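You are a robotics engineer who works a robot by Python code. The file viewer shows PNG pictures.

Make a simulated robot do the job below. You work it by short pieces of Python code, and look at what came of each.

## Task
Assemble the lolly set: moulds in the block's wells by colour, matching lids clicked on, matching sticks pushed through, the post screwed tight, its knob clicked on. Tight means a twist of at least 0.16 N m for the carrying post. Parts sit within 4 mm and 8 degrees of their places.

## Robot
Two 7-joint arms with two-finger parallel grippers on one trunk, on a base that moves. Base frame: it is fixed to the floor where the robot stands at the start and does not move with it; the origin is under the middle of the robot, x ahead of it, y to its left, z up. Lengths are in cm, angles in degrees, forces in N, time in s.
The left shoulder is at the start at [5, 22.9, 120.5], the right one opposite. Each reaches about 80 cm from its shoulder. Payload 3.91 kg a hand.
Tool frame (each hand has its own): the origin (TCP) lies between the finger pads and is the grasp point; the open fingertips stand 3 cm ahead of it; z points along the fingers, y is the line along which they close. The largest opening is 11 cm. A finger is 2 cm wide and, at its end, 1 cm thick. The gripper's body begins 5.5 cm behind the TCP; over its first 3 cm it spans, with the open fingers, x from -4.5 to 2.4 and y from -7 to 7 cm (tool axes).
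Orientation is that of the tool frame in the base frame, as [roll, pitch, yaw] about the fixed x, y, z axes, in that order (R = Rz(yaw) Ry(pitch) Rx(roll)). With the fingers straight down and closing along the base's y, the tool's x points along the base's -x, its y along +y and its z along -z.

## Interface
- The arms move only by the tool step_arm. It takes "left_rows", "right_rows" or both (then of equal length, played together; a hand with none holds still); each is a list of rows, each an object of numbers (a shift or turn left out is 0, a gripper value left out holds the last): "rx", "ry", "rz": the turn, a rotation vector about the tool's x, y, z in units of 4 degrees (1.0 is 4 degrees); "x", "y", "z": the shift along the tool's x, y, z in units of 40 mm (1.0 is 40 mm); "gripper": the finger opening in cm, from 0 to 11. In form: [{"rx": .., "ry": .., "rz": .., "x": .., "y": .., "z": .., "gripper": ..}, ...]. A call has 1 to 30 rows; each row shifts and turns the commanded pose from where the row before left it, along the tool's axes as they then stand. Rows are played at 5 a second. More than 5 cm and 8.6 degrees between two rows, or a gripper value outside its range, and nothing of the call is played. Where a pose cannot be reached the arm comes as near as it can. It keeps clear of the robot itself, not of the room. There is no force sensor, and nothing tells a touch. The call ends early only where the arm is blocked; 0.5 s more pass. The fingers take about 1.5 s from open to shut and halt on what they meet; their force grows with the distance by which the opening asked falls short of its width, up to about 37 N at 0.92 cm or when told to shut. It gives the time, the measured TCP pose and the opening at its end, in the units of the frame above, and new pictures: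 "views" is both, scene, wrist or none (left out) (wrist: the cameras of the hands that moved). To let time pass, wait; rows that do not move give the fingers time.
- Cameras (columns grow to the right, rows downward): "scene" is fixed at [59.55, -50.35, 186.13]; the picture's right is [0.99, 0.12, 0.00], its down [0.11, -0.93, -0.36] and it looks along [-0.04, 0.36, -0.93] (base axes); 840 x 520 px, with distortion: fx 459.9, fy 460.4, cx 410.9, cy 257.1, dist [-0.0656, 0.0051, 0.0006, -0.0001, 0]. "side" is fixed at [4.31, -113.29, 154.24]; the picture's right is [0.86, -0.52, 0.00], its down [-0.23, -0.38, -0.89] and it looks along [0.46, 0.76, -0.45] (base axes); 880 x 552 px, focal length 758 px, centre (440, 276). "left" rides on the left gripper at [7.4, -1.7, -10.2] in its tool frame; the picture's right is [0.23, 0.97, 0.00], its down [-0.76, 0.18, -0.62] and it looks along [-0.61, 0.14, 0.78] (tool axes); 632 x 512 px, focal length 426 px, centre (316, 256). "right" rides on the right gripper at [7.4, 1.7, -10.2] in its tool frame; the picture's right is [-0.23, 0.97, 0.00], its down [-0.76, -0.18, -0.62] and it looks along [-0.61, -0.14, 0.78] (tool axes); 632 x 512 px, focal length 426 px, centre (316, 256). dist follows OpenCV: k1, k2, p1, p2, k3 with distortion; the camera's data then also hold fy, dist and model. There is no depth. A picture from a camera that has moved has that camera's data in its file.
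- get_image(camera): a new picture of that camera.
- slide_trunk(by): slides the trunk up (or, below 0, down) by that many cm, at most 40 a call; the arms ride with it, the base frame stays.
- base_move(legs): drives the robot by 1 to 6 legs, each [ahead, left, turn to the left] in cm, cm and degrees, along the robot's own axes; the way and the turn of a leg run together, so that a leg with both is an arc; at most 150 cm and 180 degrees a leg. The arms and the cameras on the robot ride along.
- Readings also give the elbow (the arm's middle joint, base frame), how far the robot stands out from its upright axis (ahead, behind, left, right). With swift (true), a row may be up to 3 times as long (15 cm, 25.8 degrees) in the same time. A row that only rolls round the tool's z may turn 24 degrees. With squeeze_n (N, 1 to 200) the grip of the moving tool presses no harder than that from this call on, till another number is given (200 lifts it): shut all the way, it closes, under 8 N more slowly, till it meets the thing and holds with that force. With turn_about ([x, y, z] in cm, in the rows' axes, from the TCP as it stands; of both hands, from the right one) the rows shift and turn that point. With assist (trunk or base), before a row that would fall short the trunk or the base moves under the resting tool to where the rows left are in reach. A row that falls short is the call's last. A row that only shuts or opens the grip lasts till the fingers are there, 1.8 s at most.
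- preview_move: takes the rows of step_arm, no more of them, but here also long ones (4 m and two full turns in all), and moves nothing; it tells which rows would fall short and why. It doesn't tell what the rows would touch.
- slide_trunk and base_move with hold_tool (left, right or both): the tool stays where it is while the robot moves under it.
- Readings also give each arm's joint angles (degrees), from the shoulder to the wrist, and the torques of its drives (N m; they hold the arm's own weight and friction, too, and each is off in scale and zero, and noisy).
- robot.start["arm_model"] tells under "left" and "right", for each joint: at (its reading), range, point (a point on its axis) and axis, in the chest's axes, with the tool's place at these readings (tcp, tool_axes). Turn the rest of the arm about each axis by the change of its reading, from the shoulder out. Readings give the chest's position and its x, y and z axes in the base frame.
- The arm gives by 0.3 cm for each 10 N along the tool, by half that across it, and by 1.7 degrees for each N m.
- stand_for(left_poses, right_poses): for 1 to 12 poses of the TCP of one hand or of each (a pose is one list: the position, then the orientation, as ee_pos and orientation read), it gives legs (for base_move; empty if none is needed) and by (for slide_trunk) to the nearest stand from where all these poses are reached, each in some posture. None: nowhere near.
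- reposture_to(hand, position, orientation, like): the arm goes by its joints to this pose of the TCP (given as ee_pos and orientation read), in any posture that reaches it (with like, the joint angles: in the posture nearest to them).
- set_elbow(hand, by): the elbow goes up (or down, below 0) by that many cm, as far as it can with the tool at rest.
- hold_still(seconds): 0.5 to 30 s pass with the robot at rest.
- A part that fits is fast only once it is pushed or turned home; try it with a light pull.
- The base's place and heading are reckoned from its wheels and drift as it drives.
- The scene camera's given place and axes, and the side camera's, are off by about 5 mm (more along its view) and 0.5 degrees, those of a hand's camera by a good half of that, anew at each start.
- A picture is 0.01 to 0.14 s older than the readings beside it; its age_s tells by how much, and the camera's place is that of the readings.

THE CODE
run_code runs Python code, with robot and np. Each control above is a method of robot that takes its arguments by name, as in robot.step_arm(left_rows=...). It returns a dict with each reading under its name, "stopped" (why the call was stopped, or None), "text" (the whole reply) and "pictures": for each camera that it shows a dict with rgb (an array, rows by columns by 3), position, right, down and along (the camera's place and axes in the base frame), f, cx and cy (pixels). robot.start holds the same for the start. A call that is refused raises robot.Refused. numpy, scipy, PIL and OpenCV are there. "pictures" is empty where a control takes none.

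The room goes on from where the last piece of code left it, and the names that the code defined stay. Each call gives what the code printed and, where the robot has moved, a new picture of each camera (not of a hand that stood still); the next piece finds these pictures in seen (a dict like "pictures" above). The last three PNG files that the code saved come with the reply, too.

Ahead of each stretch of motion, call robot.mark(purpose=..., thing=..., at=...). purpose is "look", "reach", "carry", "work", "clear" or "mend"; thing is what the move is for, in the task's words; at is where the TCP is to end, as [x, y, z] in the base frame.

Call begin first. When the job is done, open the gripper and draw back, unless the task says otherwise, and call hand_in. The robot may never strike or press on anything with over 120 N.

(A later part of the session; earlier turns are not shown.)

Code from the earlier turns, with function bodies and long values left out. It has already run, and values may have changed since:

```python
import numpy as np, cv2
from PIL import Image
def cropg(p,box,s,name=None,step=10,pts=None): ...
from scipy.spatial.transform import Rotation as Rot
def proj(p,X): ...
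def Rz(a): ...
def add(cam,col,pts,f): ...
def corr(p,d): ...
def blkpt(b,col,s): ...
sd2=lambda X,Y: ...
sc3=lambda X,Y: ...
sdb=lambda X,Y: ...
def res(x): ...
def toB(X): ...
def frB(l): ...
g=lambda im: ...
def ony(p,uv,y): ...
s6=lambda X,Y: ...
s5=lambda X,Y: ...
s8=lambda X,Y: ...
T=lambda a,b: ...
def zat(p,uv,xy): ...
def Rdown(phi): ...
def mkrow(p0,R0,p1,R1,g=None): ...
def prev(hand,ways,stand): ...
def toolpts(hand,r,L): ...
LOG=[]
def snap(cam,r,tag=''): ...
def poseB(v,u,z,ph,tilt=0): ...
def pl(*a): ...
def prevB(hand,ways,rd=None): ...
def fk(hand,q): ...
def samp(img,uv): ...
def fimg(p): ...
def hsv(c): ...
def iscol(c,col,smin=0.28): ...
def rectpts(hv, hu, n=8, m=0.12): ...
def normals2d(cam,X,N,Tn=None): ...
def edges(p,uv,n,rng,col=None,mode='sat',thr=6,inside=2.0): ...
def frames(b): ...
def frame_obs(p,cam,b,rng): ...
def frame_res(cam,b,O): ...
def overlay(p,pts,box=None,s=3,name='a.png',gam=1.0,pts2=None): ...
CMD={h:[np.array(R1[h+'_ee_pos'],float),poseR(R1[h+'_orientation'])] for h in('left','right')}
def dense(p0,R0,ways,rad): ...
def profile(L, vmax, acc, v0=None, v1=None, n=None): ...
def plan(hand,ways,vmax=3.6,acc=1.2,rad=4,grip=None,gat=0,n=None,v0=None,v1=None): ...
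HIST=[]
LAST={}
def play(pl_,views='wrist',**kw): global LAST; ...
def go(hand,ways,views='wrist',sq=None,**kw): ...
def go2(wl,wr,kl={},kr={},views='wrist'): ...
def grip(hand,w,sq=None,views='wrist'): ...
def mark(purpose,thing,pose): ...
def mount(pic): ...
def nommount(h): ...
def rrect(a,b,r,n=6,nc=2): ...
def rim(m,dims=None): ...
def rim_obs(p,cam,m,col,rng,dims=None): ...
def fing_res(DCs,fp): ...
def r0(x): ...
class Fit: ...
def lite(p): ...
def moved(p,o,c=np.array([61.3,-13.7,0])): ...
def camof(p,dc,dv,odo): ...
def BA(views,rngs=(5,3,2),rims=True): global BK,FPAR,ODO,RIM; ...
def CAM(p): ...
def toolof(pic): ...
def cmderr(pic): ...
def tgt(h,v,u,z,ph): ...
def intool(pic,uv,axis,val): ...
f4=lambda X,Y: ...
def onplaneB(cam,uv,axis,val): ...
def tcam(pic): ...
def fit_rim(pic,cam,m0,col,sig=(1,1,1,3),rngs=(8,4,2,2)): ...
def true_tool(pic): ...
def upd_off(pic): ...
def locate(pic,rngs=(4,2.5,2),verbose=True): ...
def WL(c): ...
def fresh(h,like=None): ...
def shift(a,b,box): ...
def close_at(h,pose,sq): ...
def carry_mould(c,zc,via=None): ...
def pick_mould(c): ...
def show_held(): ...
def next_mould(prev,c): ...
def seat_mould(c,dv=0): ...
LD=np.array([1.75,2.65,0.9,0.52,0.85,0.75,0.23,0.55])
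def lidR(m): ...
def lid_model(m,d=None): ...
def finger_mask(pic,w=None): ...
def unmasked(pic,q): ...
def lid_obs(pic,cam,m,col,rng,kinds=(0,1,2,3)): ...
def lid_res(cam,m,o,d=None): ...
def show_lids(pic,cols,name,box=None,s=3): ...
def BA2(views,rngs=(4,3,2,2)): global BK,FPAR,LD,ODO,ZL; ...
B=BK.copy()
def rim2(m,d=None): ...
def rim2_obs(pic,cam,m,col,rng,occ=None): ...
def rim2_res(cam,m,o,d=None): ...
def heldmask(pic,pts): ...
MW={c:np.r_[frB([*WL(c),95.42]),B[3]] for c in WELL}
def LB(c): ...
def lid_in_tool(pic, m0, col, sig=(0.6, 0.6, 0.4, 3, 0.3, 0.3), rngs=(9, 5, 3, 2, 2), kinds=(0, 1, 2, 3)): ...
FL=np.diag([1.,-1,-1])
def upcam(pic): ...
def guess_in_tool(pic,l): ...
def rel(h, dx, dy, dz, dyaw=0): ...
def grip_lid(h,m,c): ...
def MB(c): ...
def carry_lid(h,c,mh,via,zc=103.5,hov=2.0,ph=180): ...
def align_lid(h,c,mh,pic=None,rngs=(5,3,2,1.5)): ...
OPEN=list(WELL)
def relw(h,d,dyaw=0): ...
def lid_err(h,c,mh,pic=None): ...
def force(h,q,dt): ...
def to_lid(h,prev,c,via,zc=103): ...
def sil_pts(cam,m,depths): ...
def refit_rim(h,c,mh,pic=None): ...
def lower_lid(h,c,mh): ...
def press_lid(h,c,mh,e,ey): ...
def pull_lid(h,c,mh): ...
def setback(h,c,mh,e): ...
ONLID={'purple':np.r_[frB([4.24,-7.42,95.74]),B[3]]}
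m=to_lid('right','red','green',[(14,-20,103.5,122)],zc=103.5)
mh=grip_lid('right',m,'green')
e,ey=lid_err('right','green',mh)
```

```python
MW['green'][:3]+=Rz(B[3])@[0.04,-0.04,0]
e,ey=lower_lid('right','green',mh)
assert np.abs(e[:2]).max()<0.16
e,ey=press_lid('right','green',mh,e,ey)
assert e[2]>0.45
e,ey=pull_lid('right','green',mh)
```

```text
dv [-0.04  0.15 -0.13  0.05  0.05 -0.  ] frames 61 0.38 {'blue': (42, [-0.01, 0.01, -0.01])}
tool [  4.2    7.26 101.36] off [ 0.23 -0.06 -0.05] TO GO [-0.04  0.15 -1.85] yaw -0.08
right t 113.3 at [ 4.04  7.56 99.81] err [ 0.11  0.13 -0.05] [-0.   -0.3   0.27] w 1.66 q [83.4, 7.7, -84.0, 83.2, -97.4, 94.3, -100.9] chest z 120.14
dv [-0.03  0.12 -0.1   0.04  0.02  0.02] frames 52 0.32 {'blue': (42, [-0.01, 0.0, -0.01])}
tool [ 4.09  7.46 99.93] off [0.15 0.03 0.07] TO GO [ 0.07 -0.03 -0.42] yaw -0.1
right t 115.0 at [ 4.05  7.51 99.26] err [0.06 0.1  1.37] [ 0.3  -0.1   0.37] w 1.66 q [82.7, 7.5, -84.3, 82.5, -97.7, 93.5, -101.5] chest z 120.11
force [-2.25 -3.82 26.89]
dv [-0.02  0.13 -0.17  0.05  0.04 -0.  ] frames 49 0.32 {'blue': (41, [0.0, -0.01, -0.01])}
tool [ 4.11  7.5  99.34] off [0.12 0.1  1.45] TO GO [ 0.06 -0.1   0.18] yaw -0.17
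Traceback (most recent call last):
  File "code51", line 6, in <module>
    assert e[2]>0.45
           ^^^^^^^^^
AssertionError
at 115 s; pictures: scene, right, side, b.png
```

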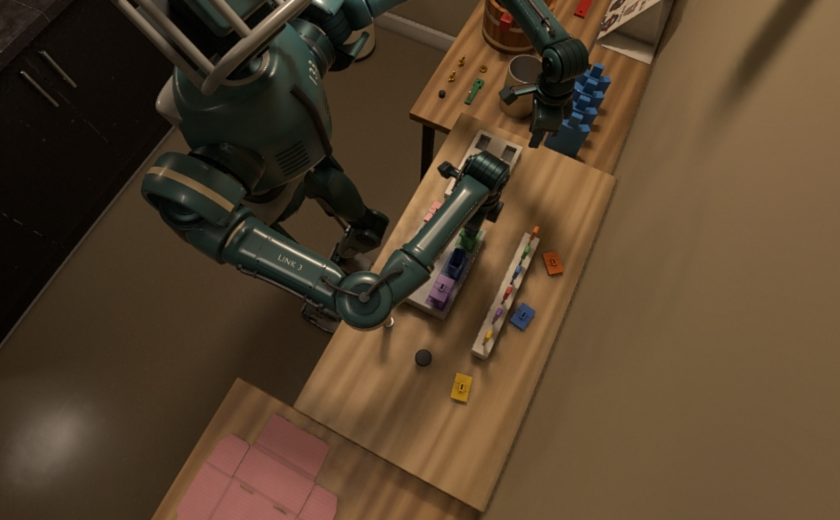

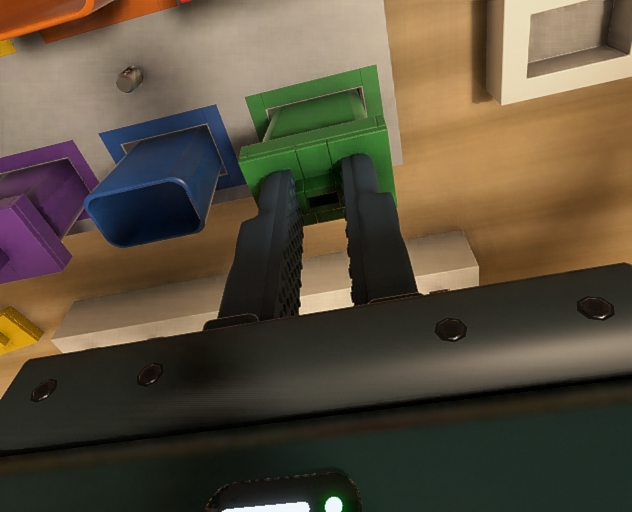

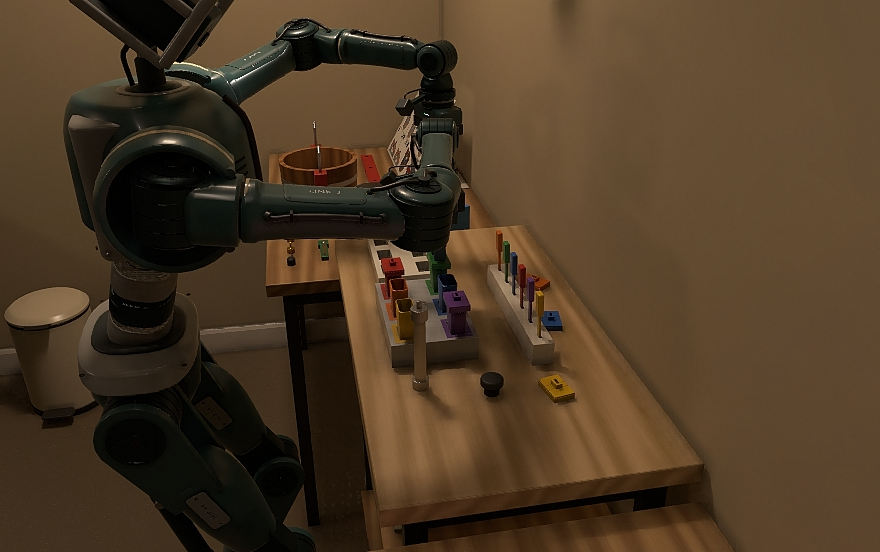

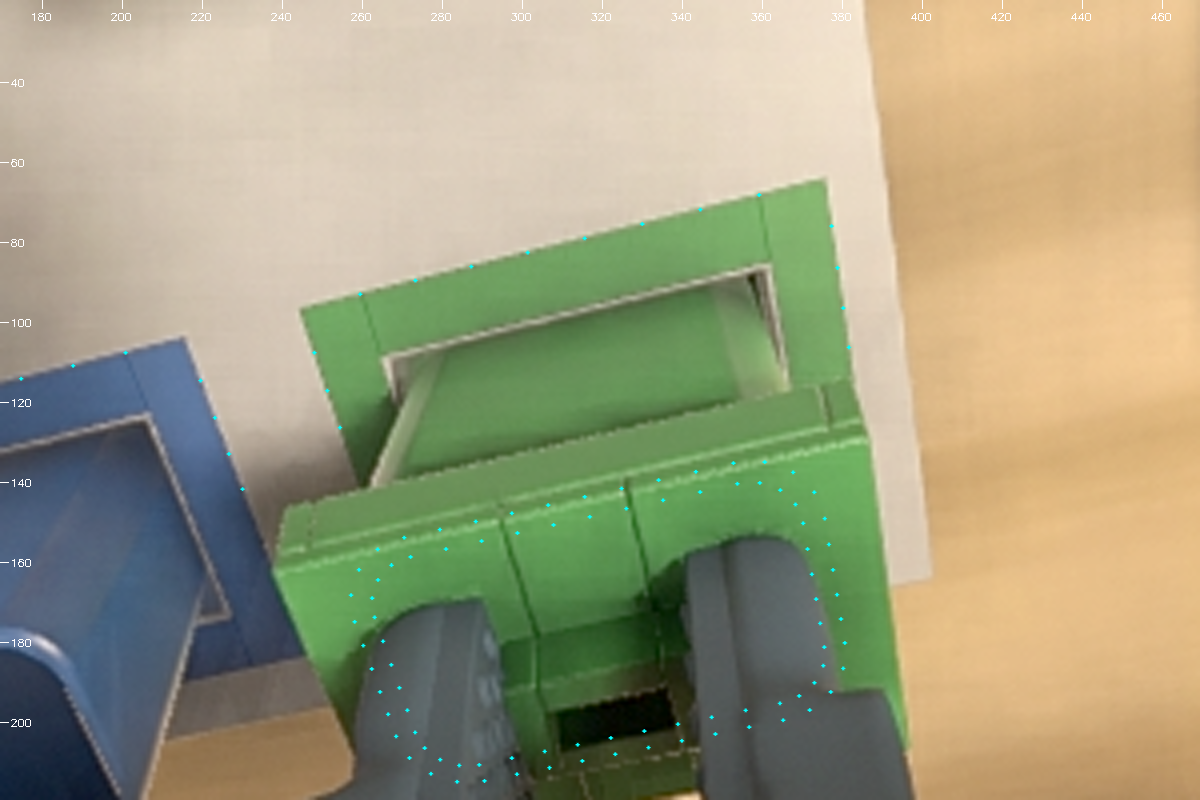

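```python
m2=lid_in_tool(LOG[-1],mh,'green',sig=(.3,.3,.3,2,10,10),rngs=(5,3,2,2,2),kinds=(0,1,2,3))
m1=lid_in_tool(LOG[-2],mh,'green',sig=(.3,.3,.3,2,10,10),rngs=(3,2,2),kinds=(0,1,2,3))
Image.fromarray(np.vstack([cropg(g(p['rgb']),(225,70,415,240),5,None,10) for p in (LOG[-2],LOG[-1])])).save('c.png')
mm=refit_rim('right','green',m2)
```

```text
lid in hand [ 0.04 -0.01 -3.02  0.22 -0.78 -6.42] sd [0.01 0.01 0.03 0.35 0.69 0.6 ] n 51 rms 0.83
lid in hand [-0.03 -0.03 -3.09  0.51 -0.99 -0.44] sd [0.02 0.01 0.04 0.4  0.79 0.58] n 47 rms 0.84
rim shift [0. 0. 0.] yaw 0.0 sd [0.15 0.15 0.01 0.7 ] []
at 115 s; pictures: c.png, a.png
```

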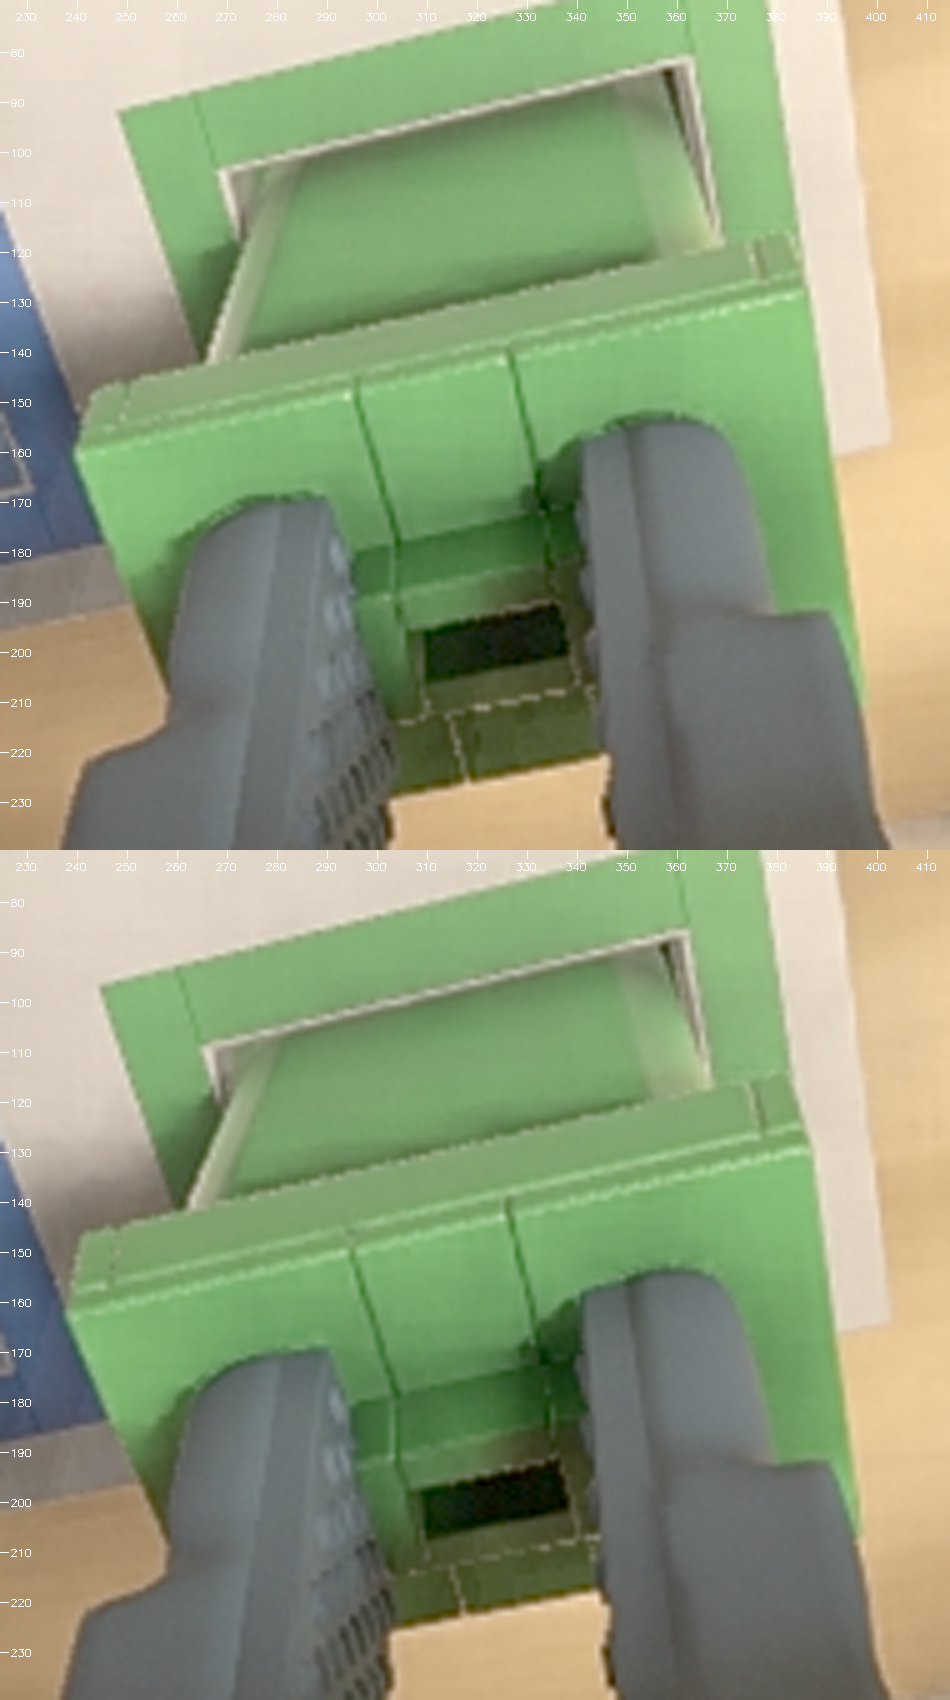

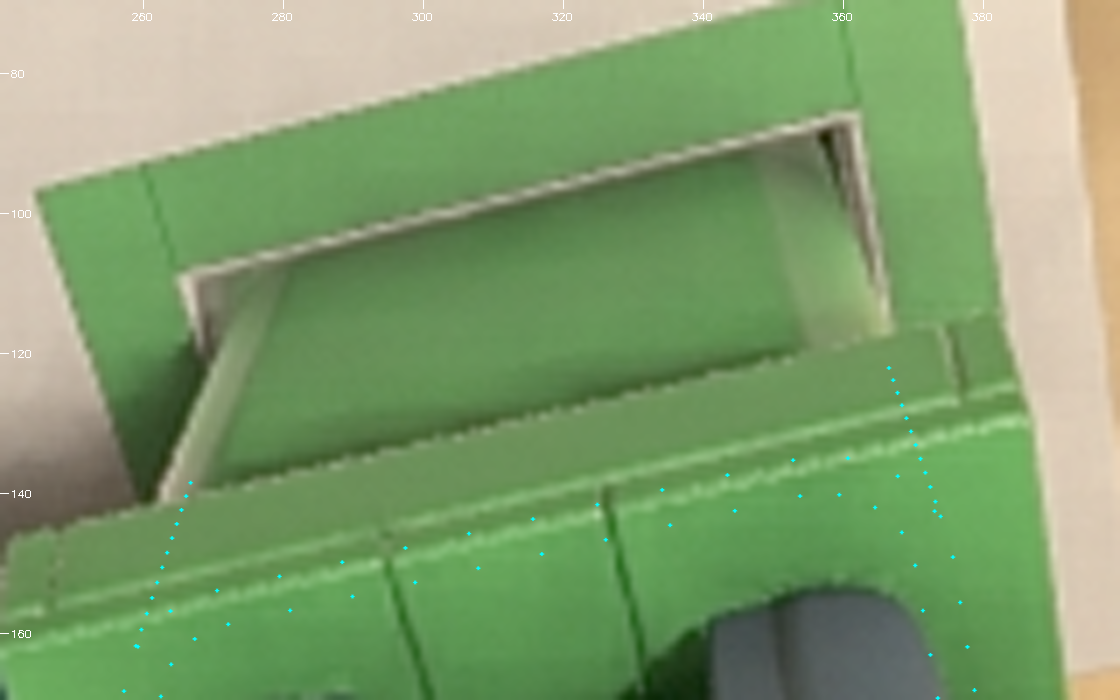

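```python
mark('mend','green lid',tgt('right',*MB('green')[:2],102,180))
go('right',[relw('right',[-0.03,-0.08,1.45+2.6])],vmax=0.9,acc=0.4)
m2=lid_in_tool(LOG[-1],m2,'green',sig=(.3,.3,.3,2,10,10),rngs=(5,3,2,2,2),kinds=(0,1,2,3))
import shutil; shutil.copy('a.png','c.png')
e,ey=lid_err('right','green',m2); mm=refit_rim('right','green',m2)
```

```text
right t 116.9 at [  4.01   7.41 101.94] err [0.05 0.09 0.  ] [ 0.2  -0.1  -0.13] w 1.66 q [85.4, 7.6, -82.6, 83.3, -95.5, 96.1, -100.4] chest z 120.06
lid in hand [ 0.02 -0.02 -3.04  0.37 -0.62 -6.01] sd [0.01 0.01 0.03 0.36 0.68 0.6 ] n 49 rms 0.65
dv [-0.14  0.05 -0.11  0.01  0.05  0.  ] frames 61 0.29 {'blue': (42, [-0.01, 0.01, -0.0])}
tool [  4.05   7.41 102.03] off [0.09 0.08 0.09] TO GO [ 0.31  0.   -2.61] yaw 0.19
rim shift [-0.14  0.03  0.  ] yaw -0.03 sd [0.01 0.01 0.01 0.36] [(14, np.float64(1.61)), (23, np.float64(0.51))]
at 117 s; pictures: scene, right, side, c.png, b.png, a.png
```

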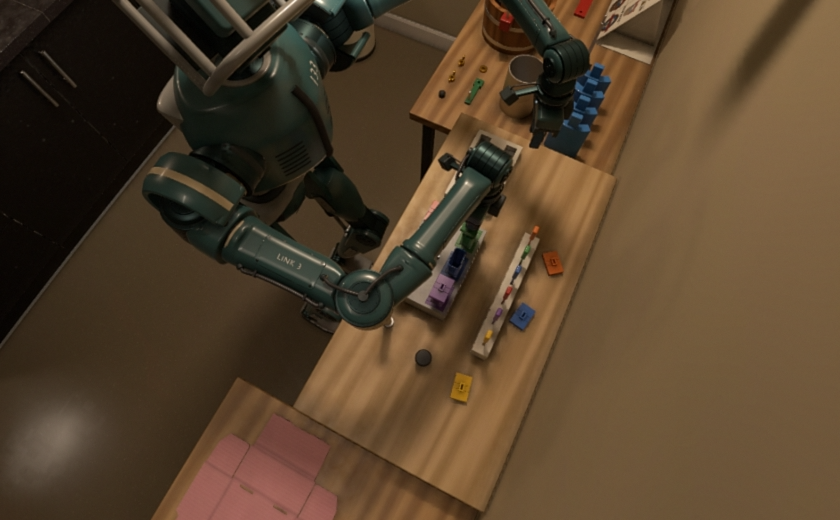

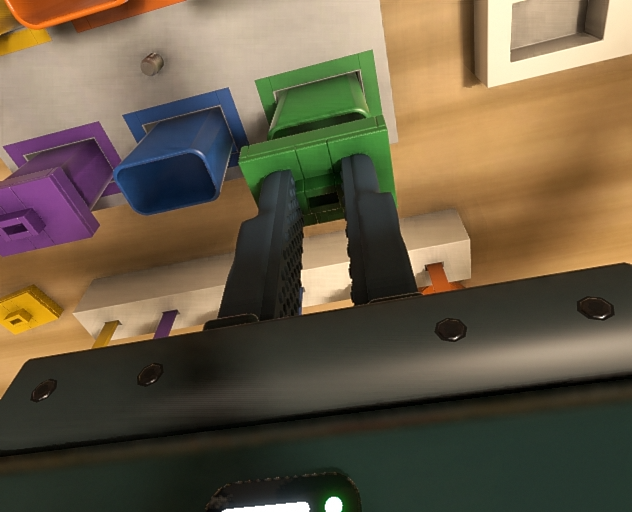

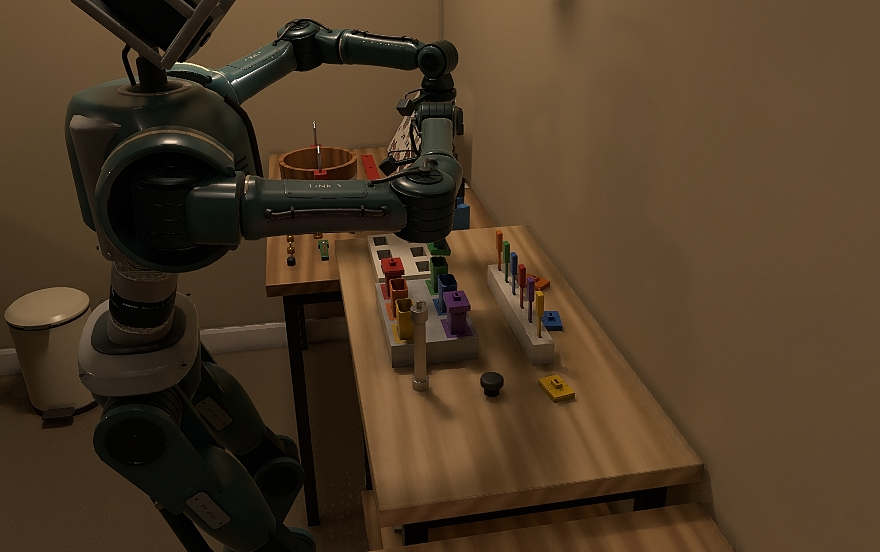

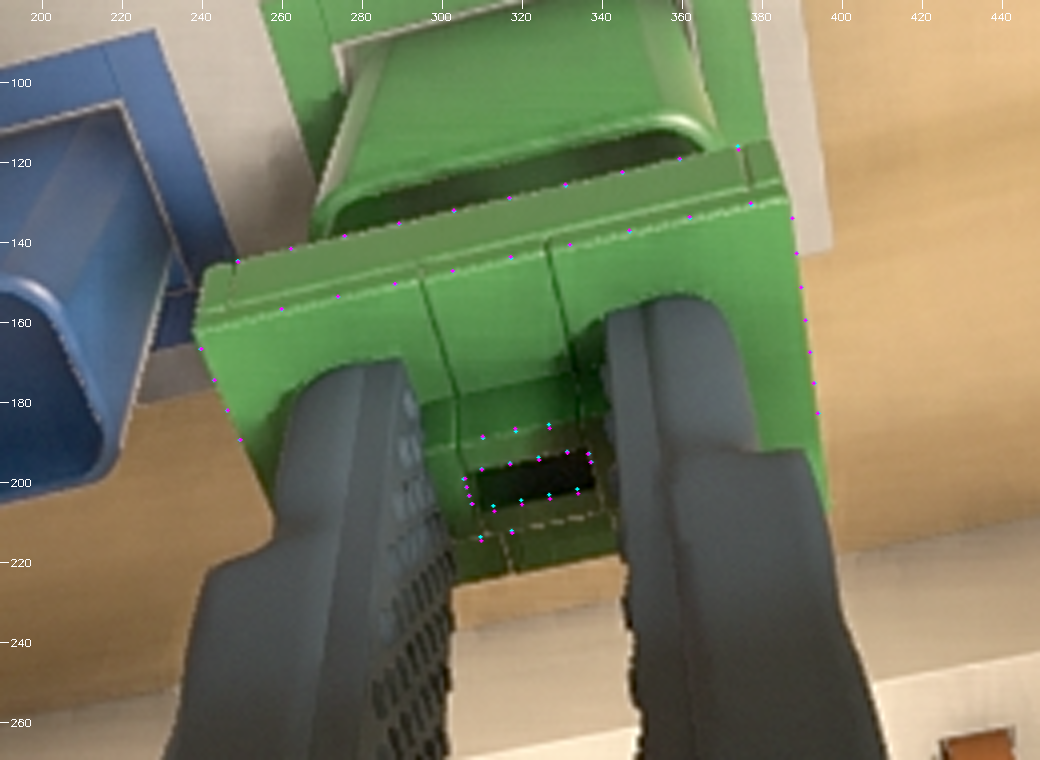

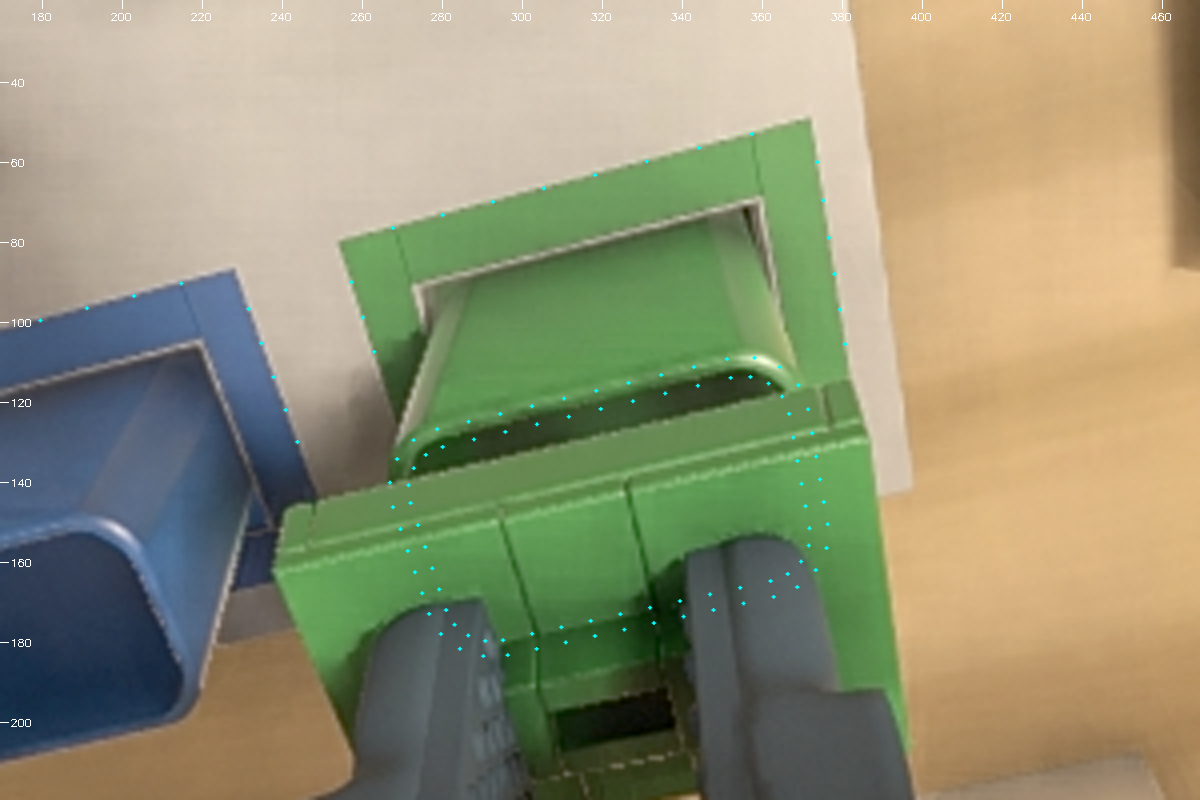

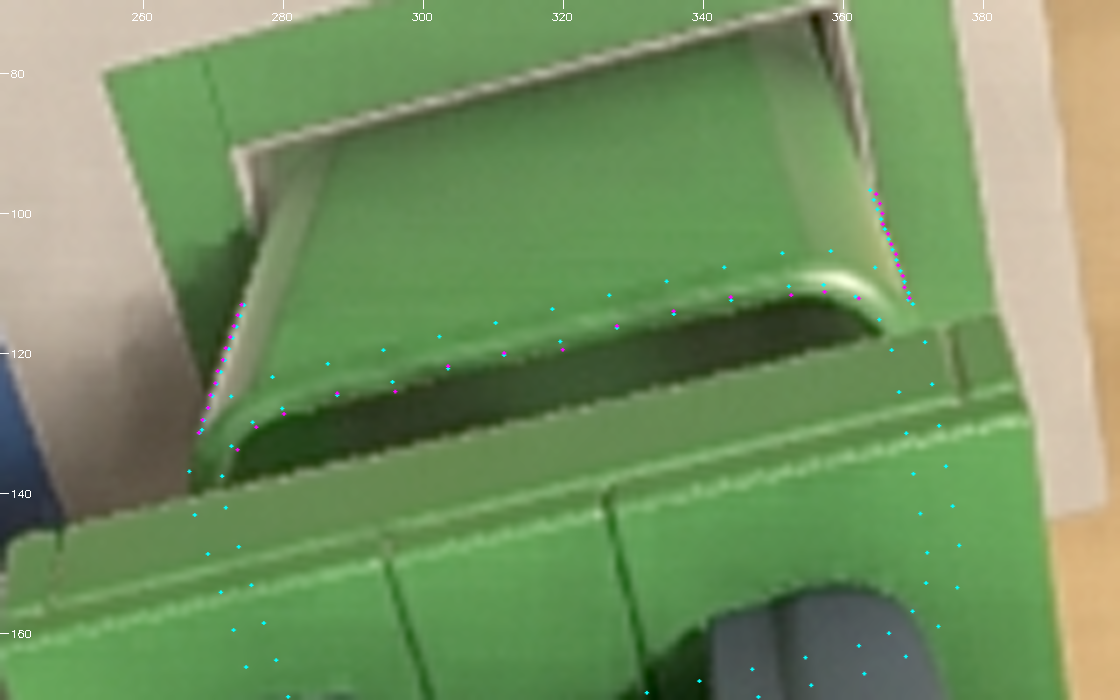

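```python
pa=[p for p in LOG if p['t']==107.5][0]
cropg(g(pa['rgb']),(232,135,272,170),24,'a.png',5);cropg(g(pa['rgb']),(358,106,398,141),24,'b.png',5)
pic=LOG[-1]; cam=CAM(pic)
# profile across the near rim, as a function of v at rim height
def rimprofile(pic,c,uu=np.linspace(-1.2,1.2,15),sgn=-1):
    cam=CAM(pic); vs=np.arange(0.8,1.75,0.025); base=np.r_[WL(c),95.36]
    pr=np.array([samp(pic['rgb'].astype(np.float32),proj(cam,frB(base+np.c_[np.full(len(uu),sgn*v),uu,0*uu]))).mean(0) for v in vs]); return vs,pr
for t,c in((78.5,'purple'),(96.0,'red'),(112.3,'green'),(116.9,'green'),(112.3,'blue'),(96.0,'orange')):
    vs,pr=rimprofile([p for p in LOG if p['t']==t][0],c); print(t,c,np.round(pr.sum(1)/3).astype(int))
print(vs)
```

```text
78.5 purple [ 89  91  90  77  51  33  28  28  29  29  29  29  29  29  35  47  59  69  81  95 103 103  98  92  91  92  94  96  96  97  96  96  95  95  94  94  94  94]
96.0 red [73 74 75 76 72 56 43 39 40 40 41 41 41 42 44 42 44 54 64 72 72 70 66 65 66 70 73 74 74 74 75 75 75 75 75 75 75 75]
112.3 green [78 80 82 82 67 41 27 23 24 25 25 25 24 25 30 40 49 59 73 87 88 85 76 72 72 74 77 77 78 78 77 77 77 77 77 77 77 77]
116.9 green [79 82 76 56 36 28 28 29 29 29 29 29 29 29 28 27 29 36 46 53 60 72 82 84 81 74 72 72 74 77 79 80 80 80 80 80 80 80]
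112.3 blue [36 36 36 36 36 36 37 37 37 37 37 36 36 36 39 51 67 75 79 86 88 82 75 70 68 67 68 68 68 68 68 68 68 70 70 71 72 73]
96.0 orange [ 47  47  47  47  48  48  48  48  48  49  49  49  48  48  47  47  50  64  86 102 110 116 115 106  96  88  84  83  83  83  83  83  82  82  82  82  83  83]
[0.8  0.83 0.85 0.88 0.9  0.93 0.95 0.98 1.   1.03 1.05 1.08 1.1  1.13 1.15 1.18 1.2  1.23 1.25 1.28 1.3  1.33 1.35 1.38 1.4  1.43 1.45 1.48 1.5  1.53 1.55
 1.58 1.6  1.63 1.65 1.68 1.7  1.73]
at 117 s; pictures: a.png, b.png
```

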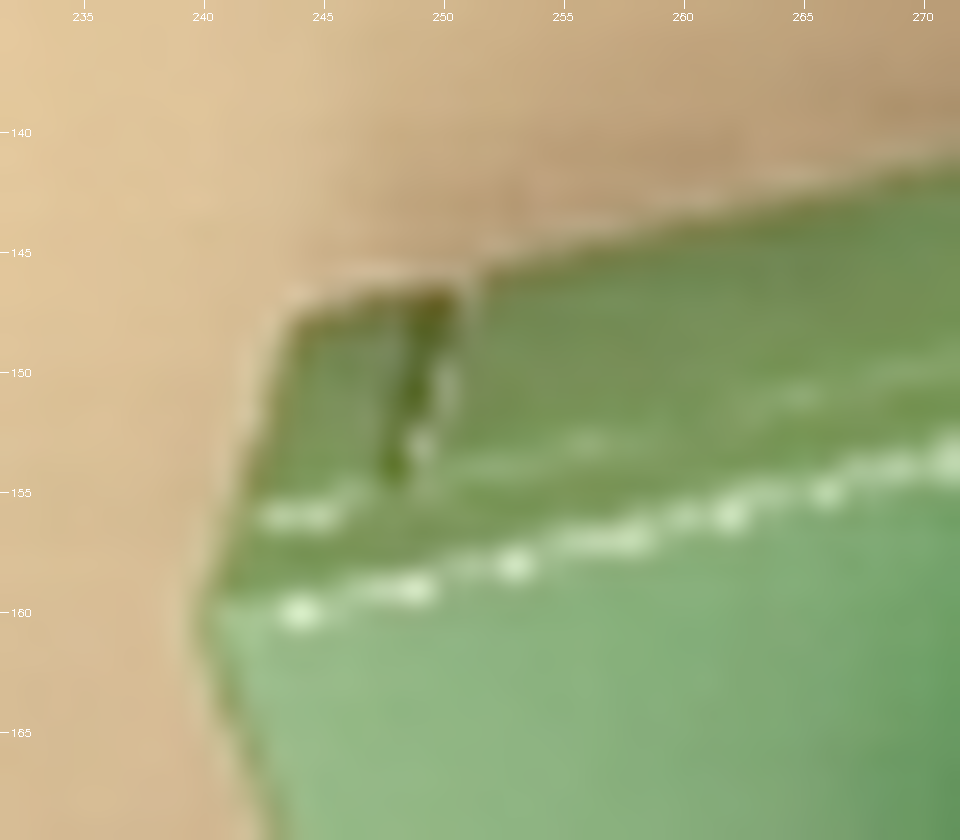

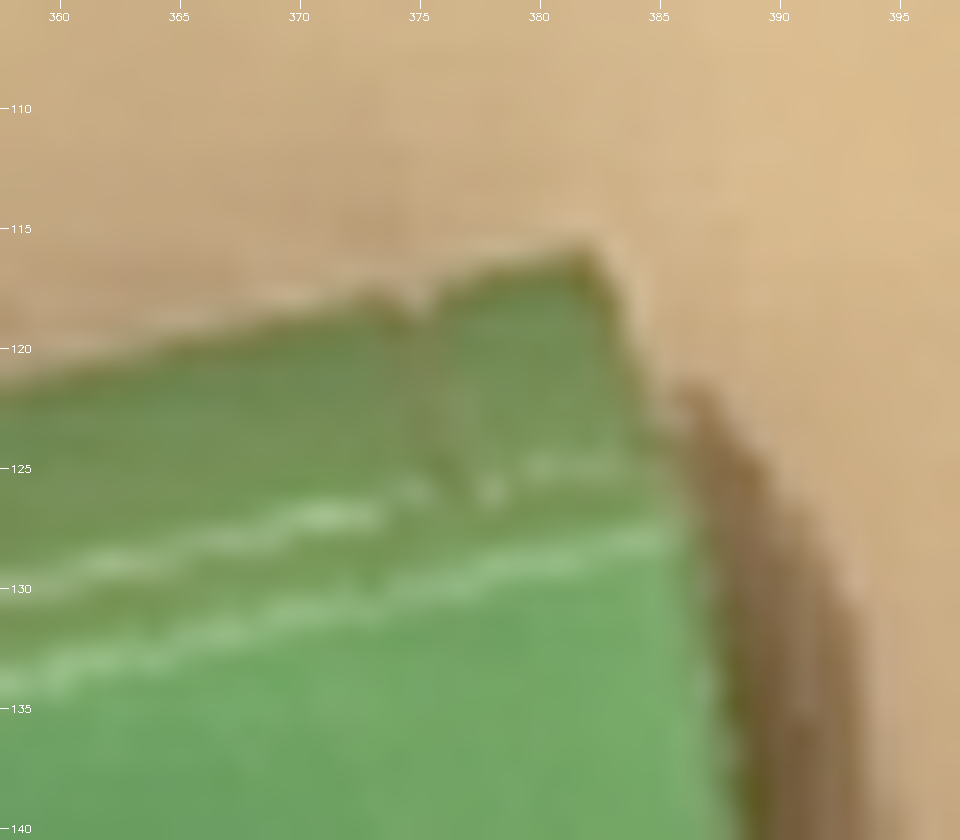

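```python
MW['green'][:3]=frB([4.18-0.035,7.47-0.015,95.36])
mh=m2.copy(); mh[4]=0; mh[5]=-5.6
e,ey=lid_err('right','green',mh)
p,R=CMD['right']; Ru=R@FL; lb=mh[:3]+lidR(mh)@[0,0,-LD[2]]
Ru2=Ru@Rot.from_rotvec(np.radians([0,5.6,0])).as_matrix(); p2=p+Ru@lb-Ru2@lb
off_now=np.array([0.09,0.08]); off_exp=np.array([0.14,0.05]); d=np.r_[e[:2]-(off_exp-off_now),0]
go('right',[(p2+Rz(B[3])@(d+[0,0,-1.0]),Ru2@FL),(p2+Rz(B[3])@(d+[0,0,e[2]+0.25]),Ru2@FL)],vmax=0.8,acc=0.4,rad=0.3)
e,ey=lid_err('right','green',mh)
p,R=true_tool(LOG[-1]); print('lid tilt',np.degrees(((R@FL@lidR(mh))[:,2]@Rz(B[3]))[:2]))
```

```text
dv [-0.14  0.05 -0.11  0.01  0.05  0.  ] frames 61 0.29 {'blue': (42, [-0.01, 0.01, -0.0])}
tool [  4.05   7.41 102.03] off [0.09 0.08 0.09] TO GO [ 0.21  0.03 -2.61] yaw 0.19
right t 118.5 at [ 3.74  7.4  99.7 ] err [0.01 0.02 0.13] [-0.   -0.2  -0.03] w 1.66 q [84.1, 8.9, -85.8, 88.4, -101.7, 92.4, -96.6] chest z 120.06
dv [ 0.06 -0.03 -0.03  0.04 -0.01 -0.01] frames 47 0.35 {'blue': (40, [0.01, -0.01, -0.02])}
tool [ 3.78  7.34 99.73] off [ 0.06 -0.04  0.16] TO GO [ 0.08  0.1  -0.32] yaw 0.15
lid tilt [-0.18 -0.01]
at 119 s; pictures: scene, right, side, b.png
```

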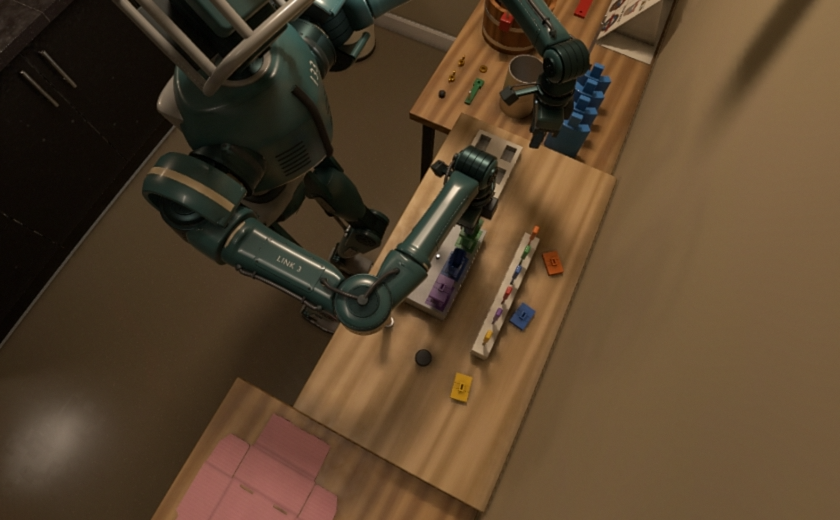

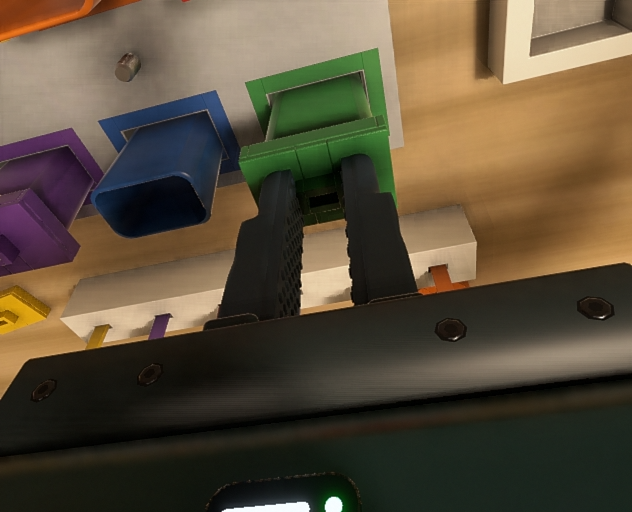

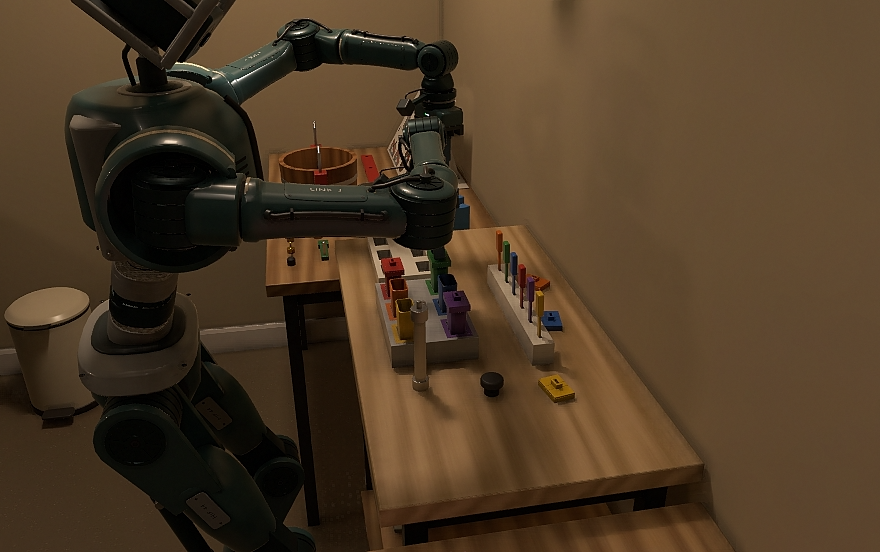

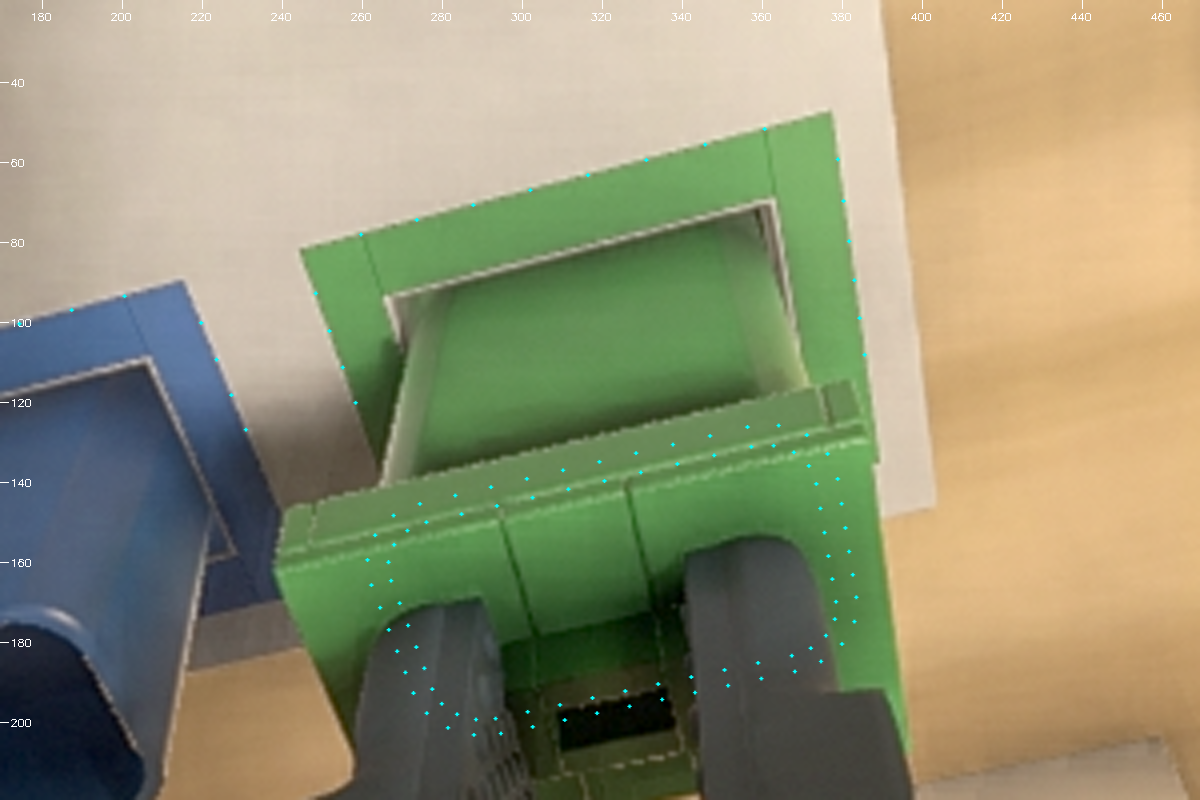

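```python
go('right',[relw('right',[0.045,0.055,-0.18])],vmax=0.1,acc=0.3,v0=0.1)
e,ey=lid_err('right','green',mh)
```

```text
right t 119.2 at [ 3.93  7.43 99.39] err [ 0.16 -0.01 -0.  ] [ 0.2  -0.3  -0.01] w 1.66 q [83.9, 8.8, -85.9, 88.0, -101.9, 92.1, -96.8] chest z 120.07
dv [ 0.05  0.14  0.01  0.09 -0.02  0.06] frames 48 0.31 {'blue': (38, [0.01, -0.02, -0.02])}
tool [ 3.92  7.38 99.61] off [ 0.15 -0.05  0.22] TO GO [-0.06  0.04 -0.2 ] yaw 0.19
at 119 s; pictures: scene, side, b.png
```

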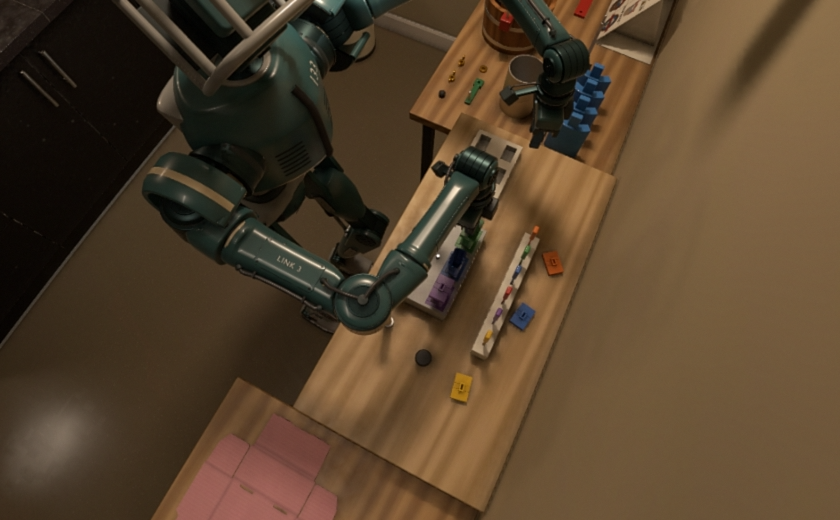

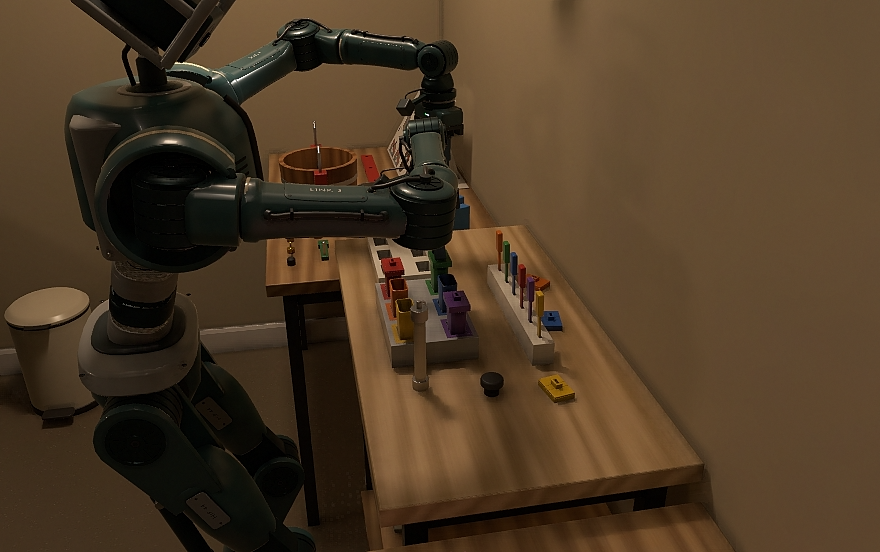

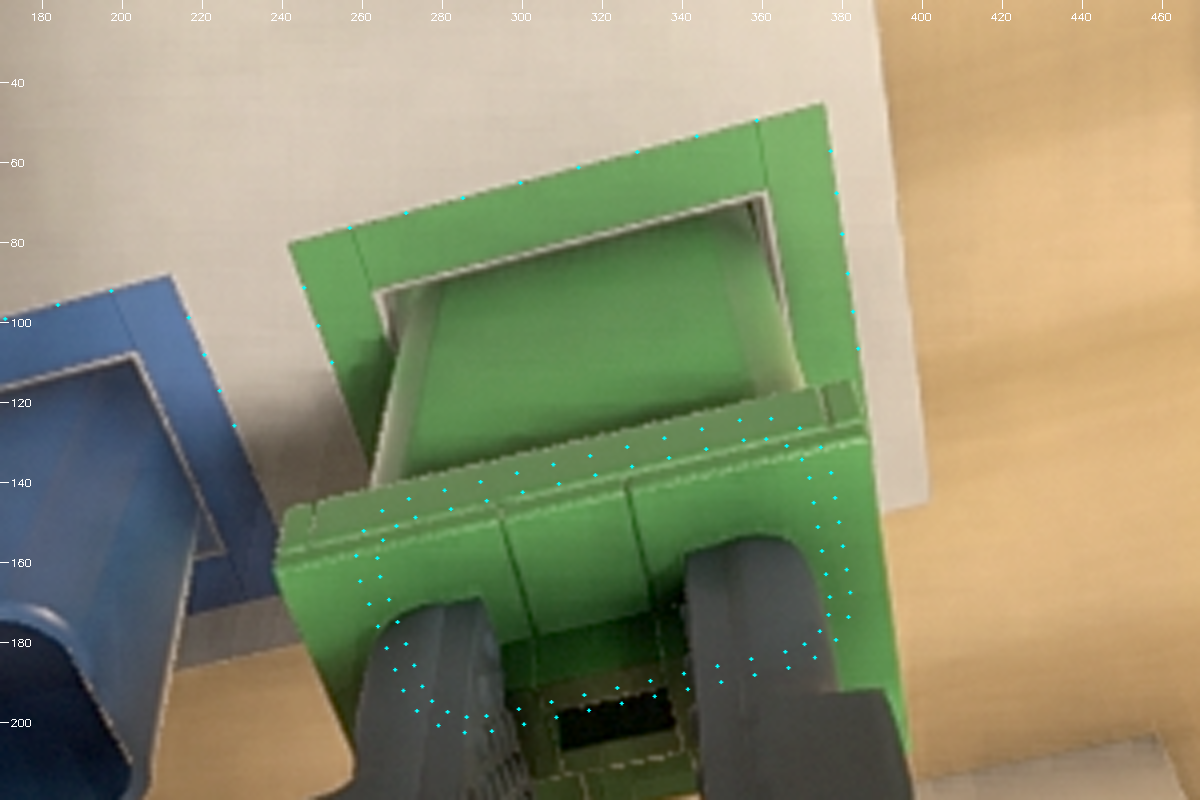

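```python
go('right',[relw('right',[-0.03,0.0,-0.08]),relw('right',[-0.03,0.0,-0.55])],vmax=0.15,acc=0.3,v0=0.1,rad=0.03)
m3=lid_in_tool(LOG[-1],mh,'green',sig=(.3,.3,.3,2,10,10),rngs=(3,2,2))
e,ey=lid_err('right','green',mh); print(force('right',HIST[-1][7],np.array(HIST[-1][6])-HIST[-2][6]))
```

```text
right t 120.1 at [ 3.79  7.53 99.46] err [0.05 0.09 0.62] [ 0.1  -0.3  -0.02] w 1.66 q [83.9, 8.7, -85.9, 87.9, -101.9, 92.1, -96.8] chest z 120.14
lid in hand [ 0.02 -0.02 -3.06  0.26 -0.03 -6.73] sd [0.02 0.01 0.04 0.4  0.86 0.64] n 46 rms 1.04
dv [ 0.01  0.14  0.01  0.09 -0.01  0.05] frames 46 0.37 {'blue': (37, [0.01, -0.0, -0.02])}
tool [ 3.84  7.44 99.54] off [0.1 0.  0.7] TO GO [ 0.02 -0.01 -0.13] yaw 0.16
[-1.17 -1.58  7.17]
at 120 s; pictures: scene, side, a.png, b.png
```

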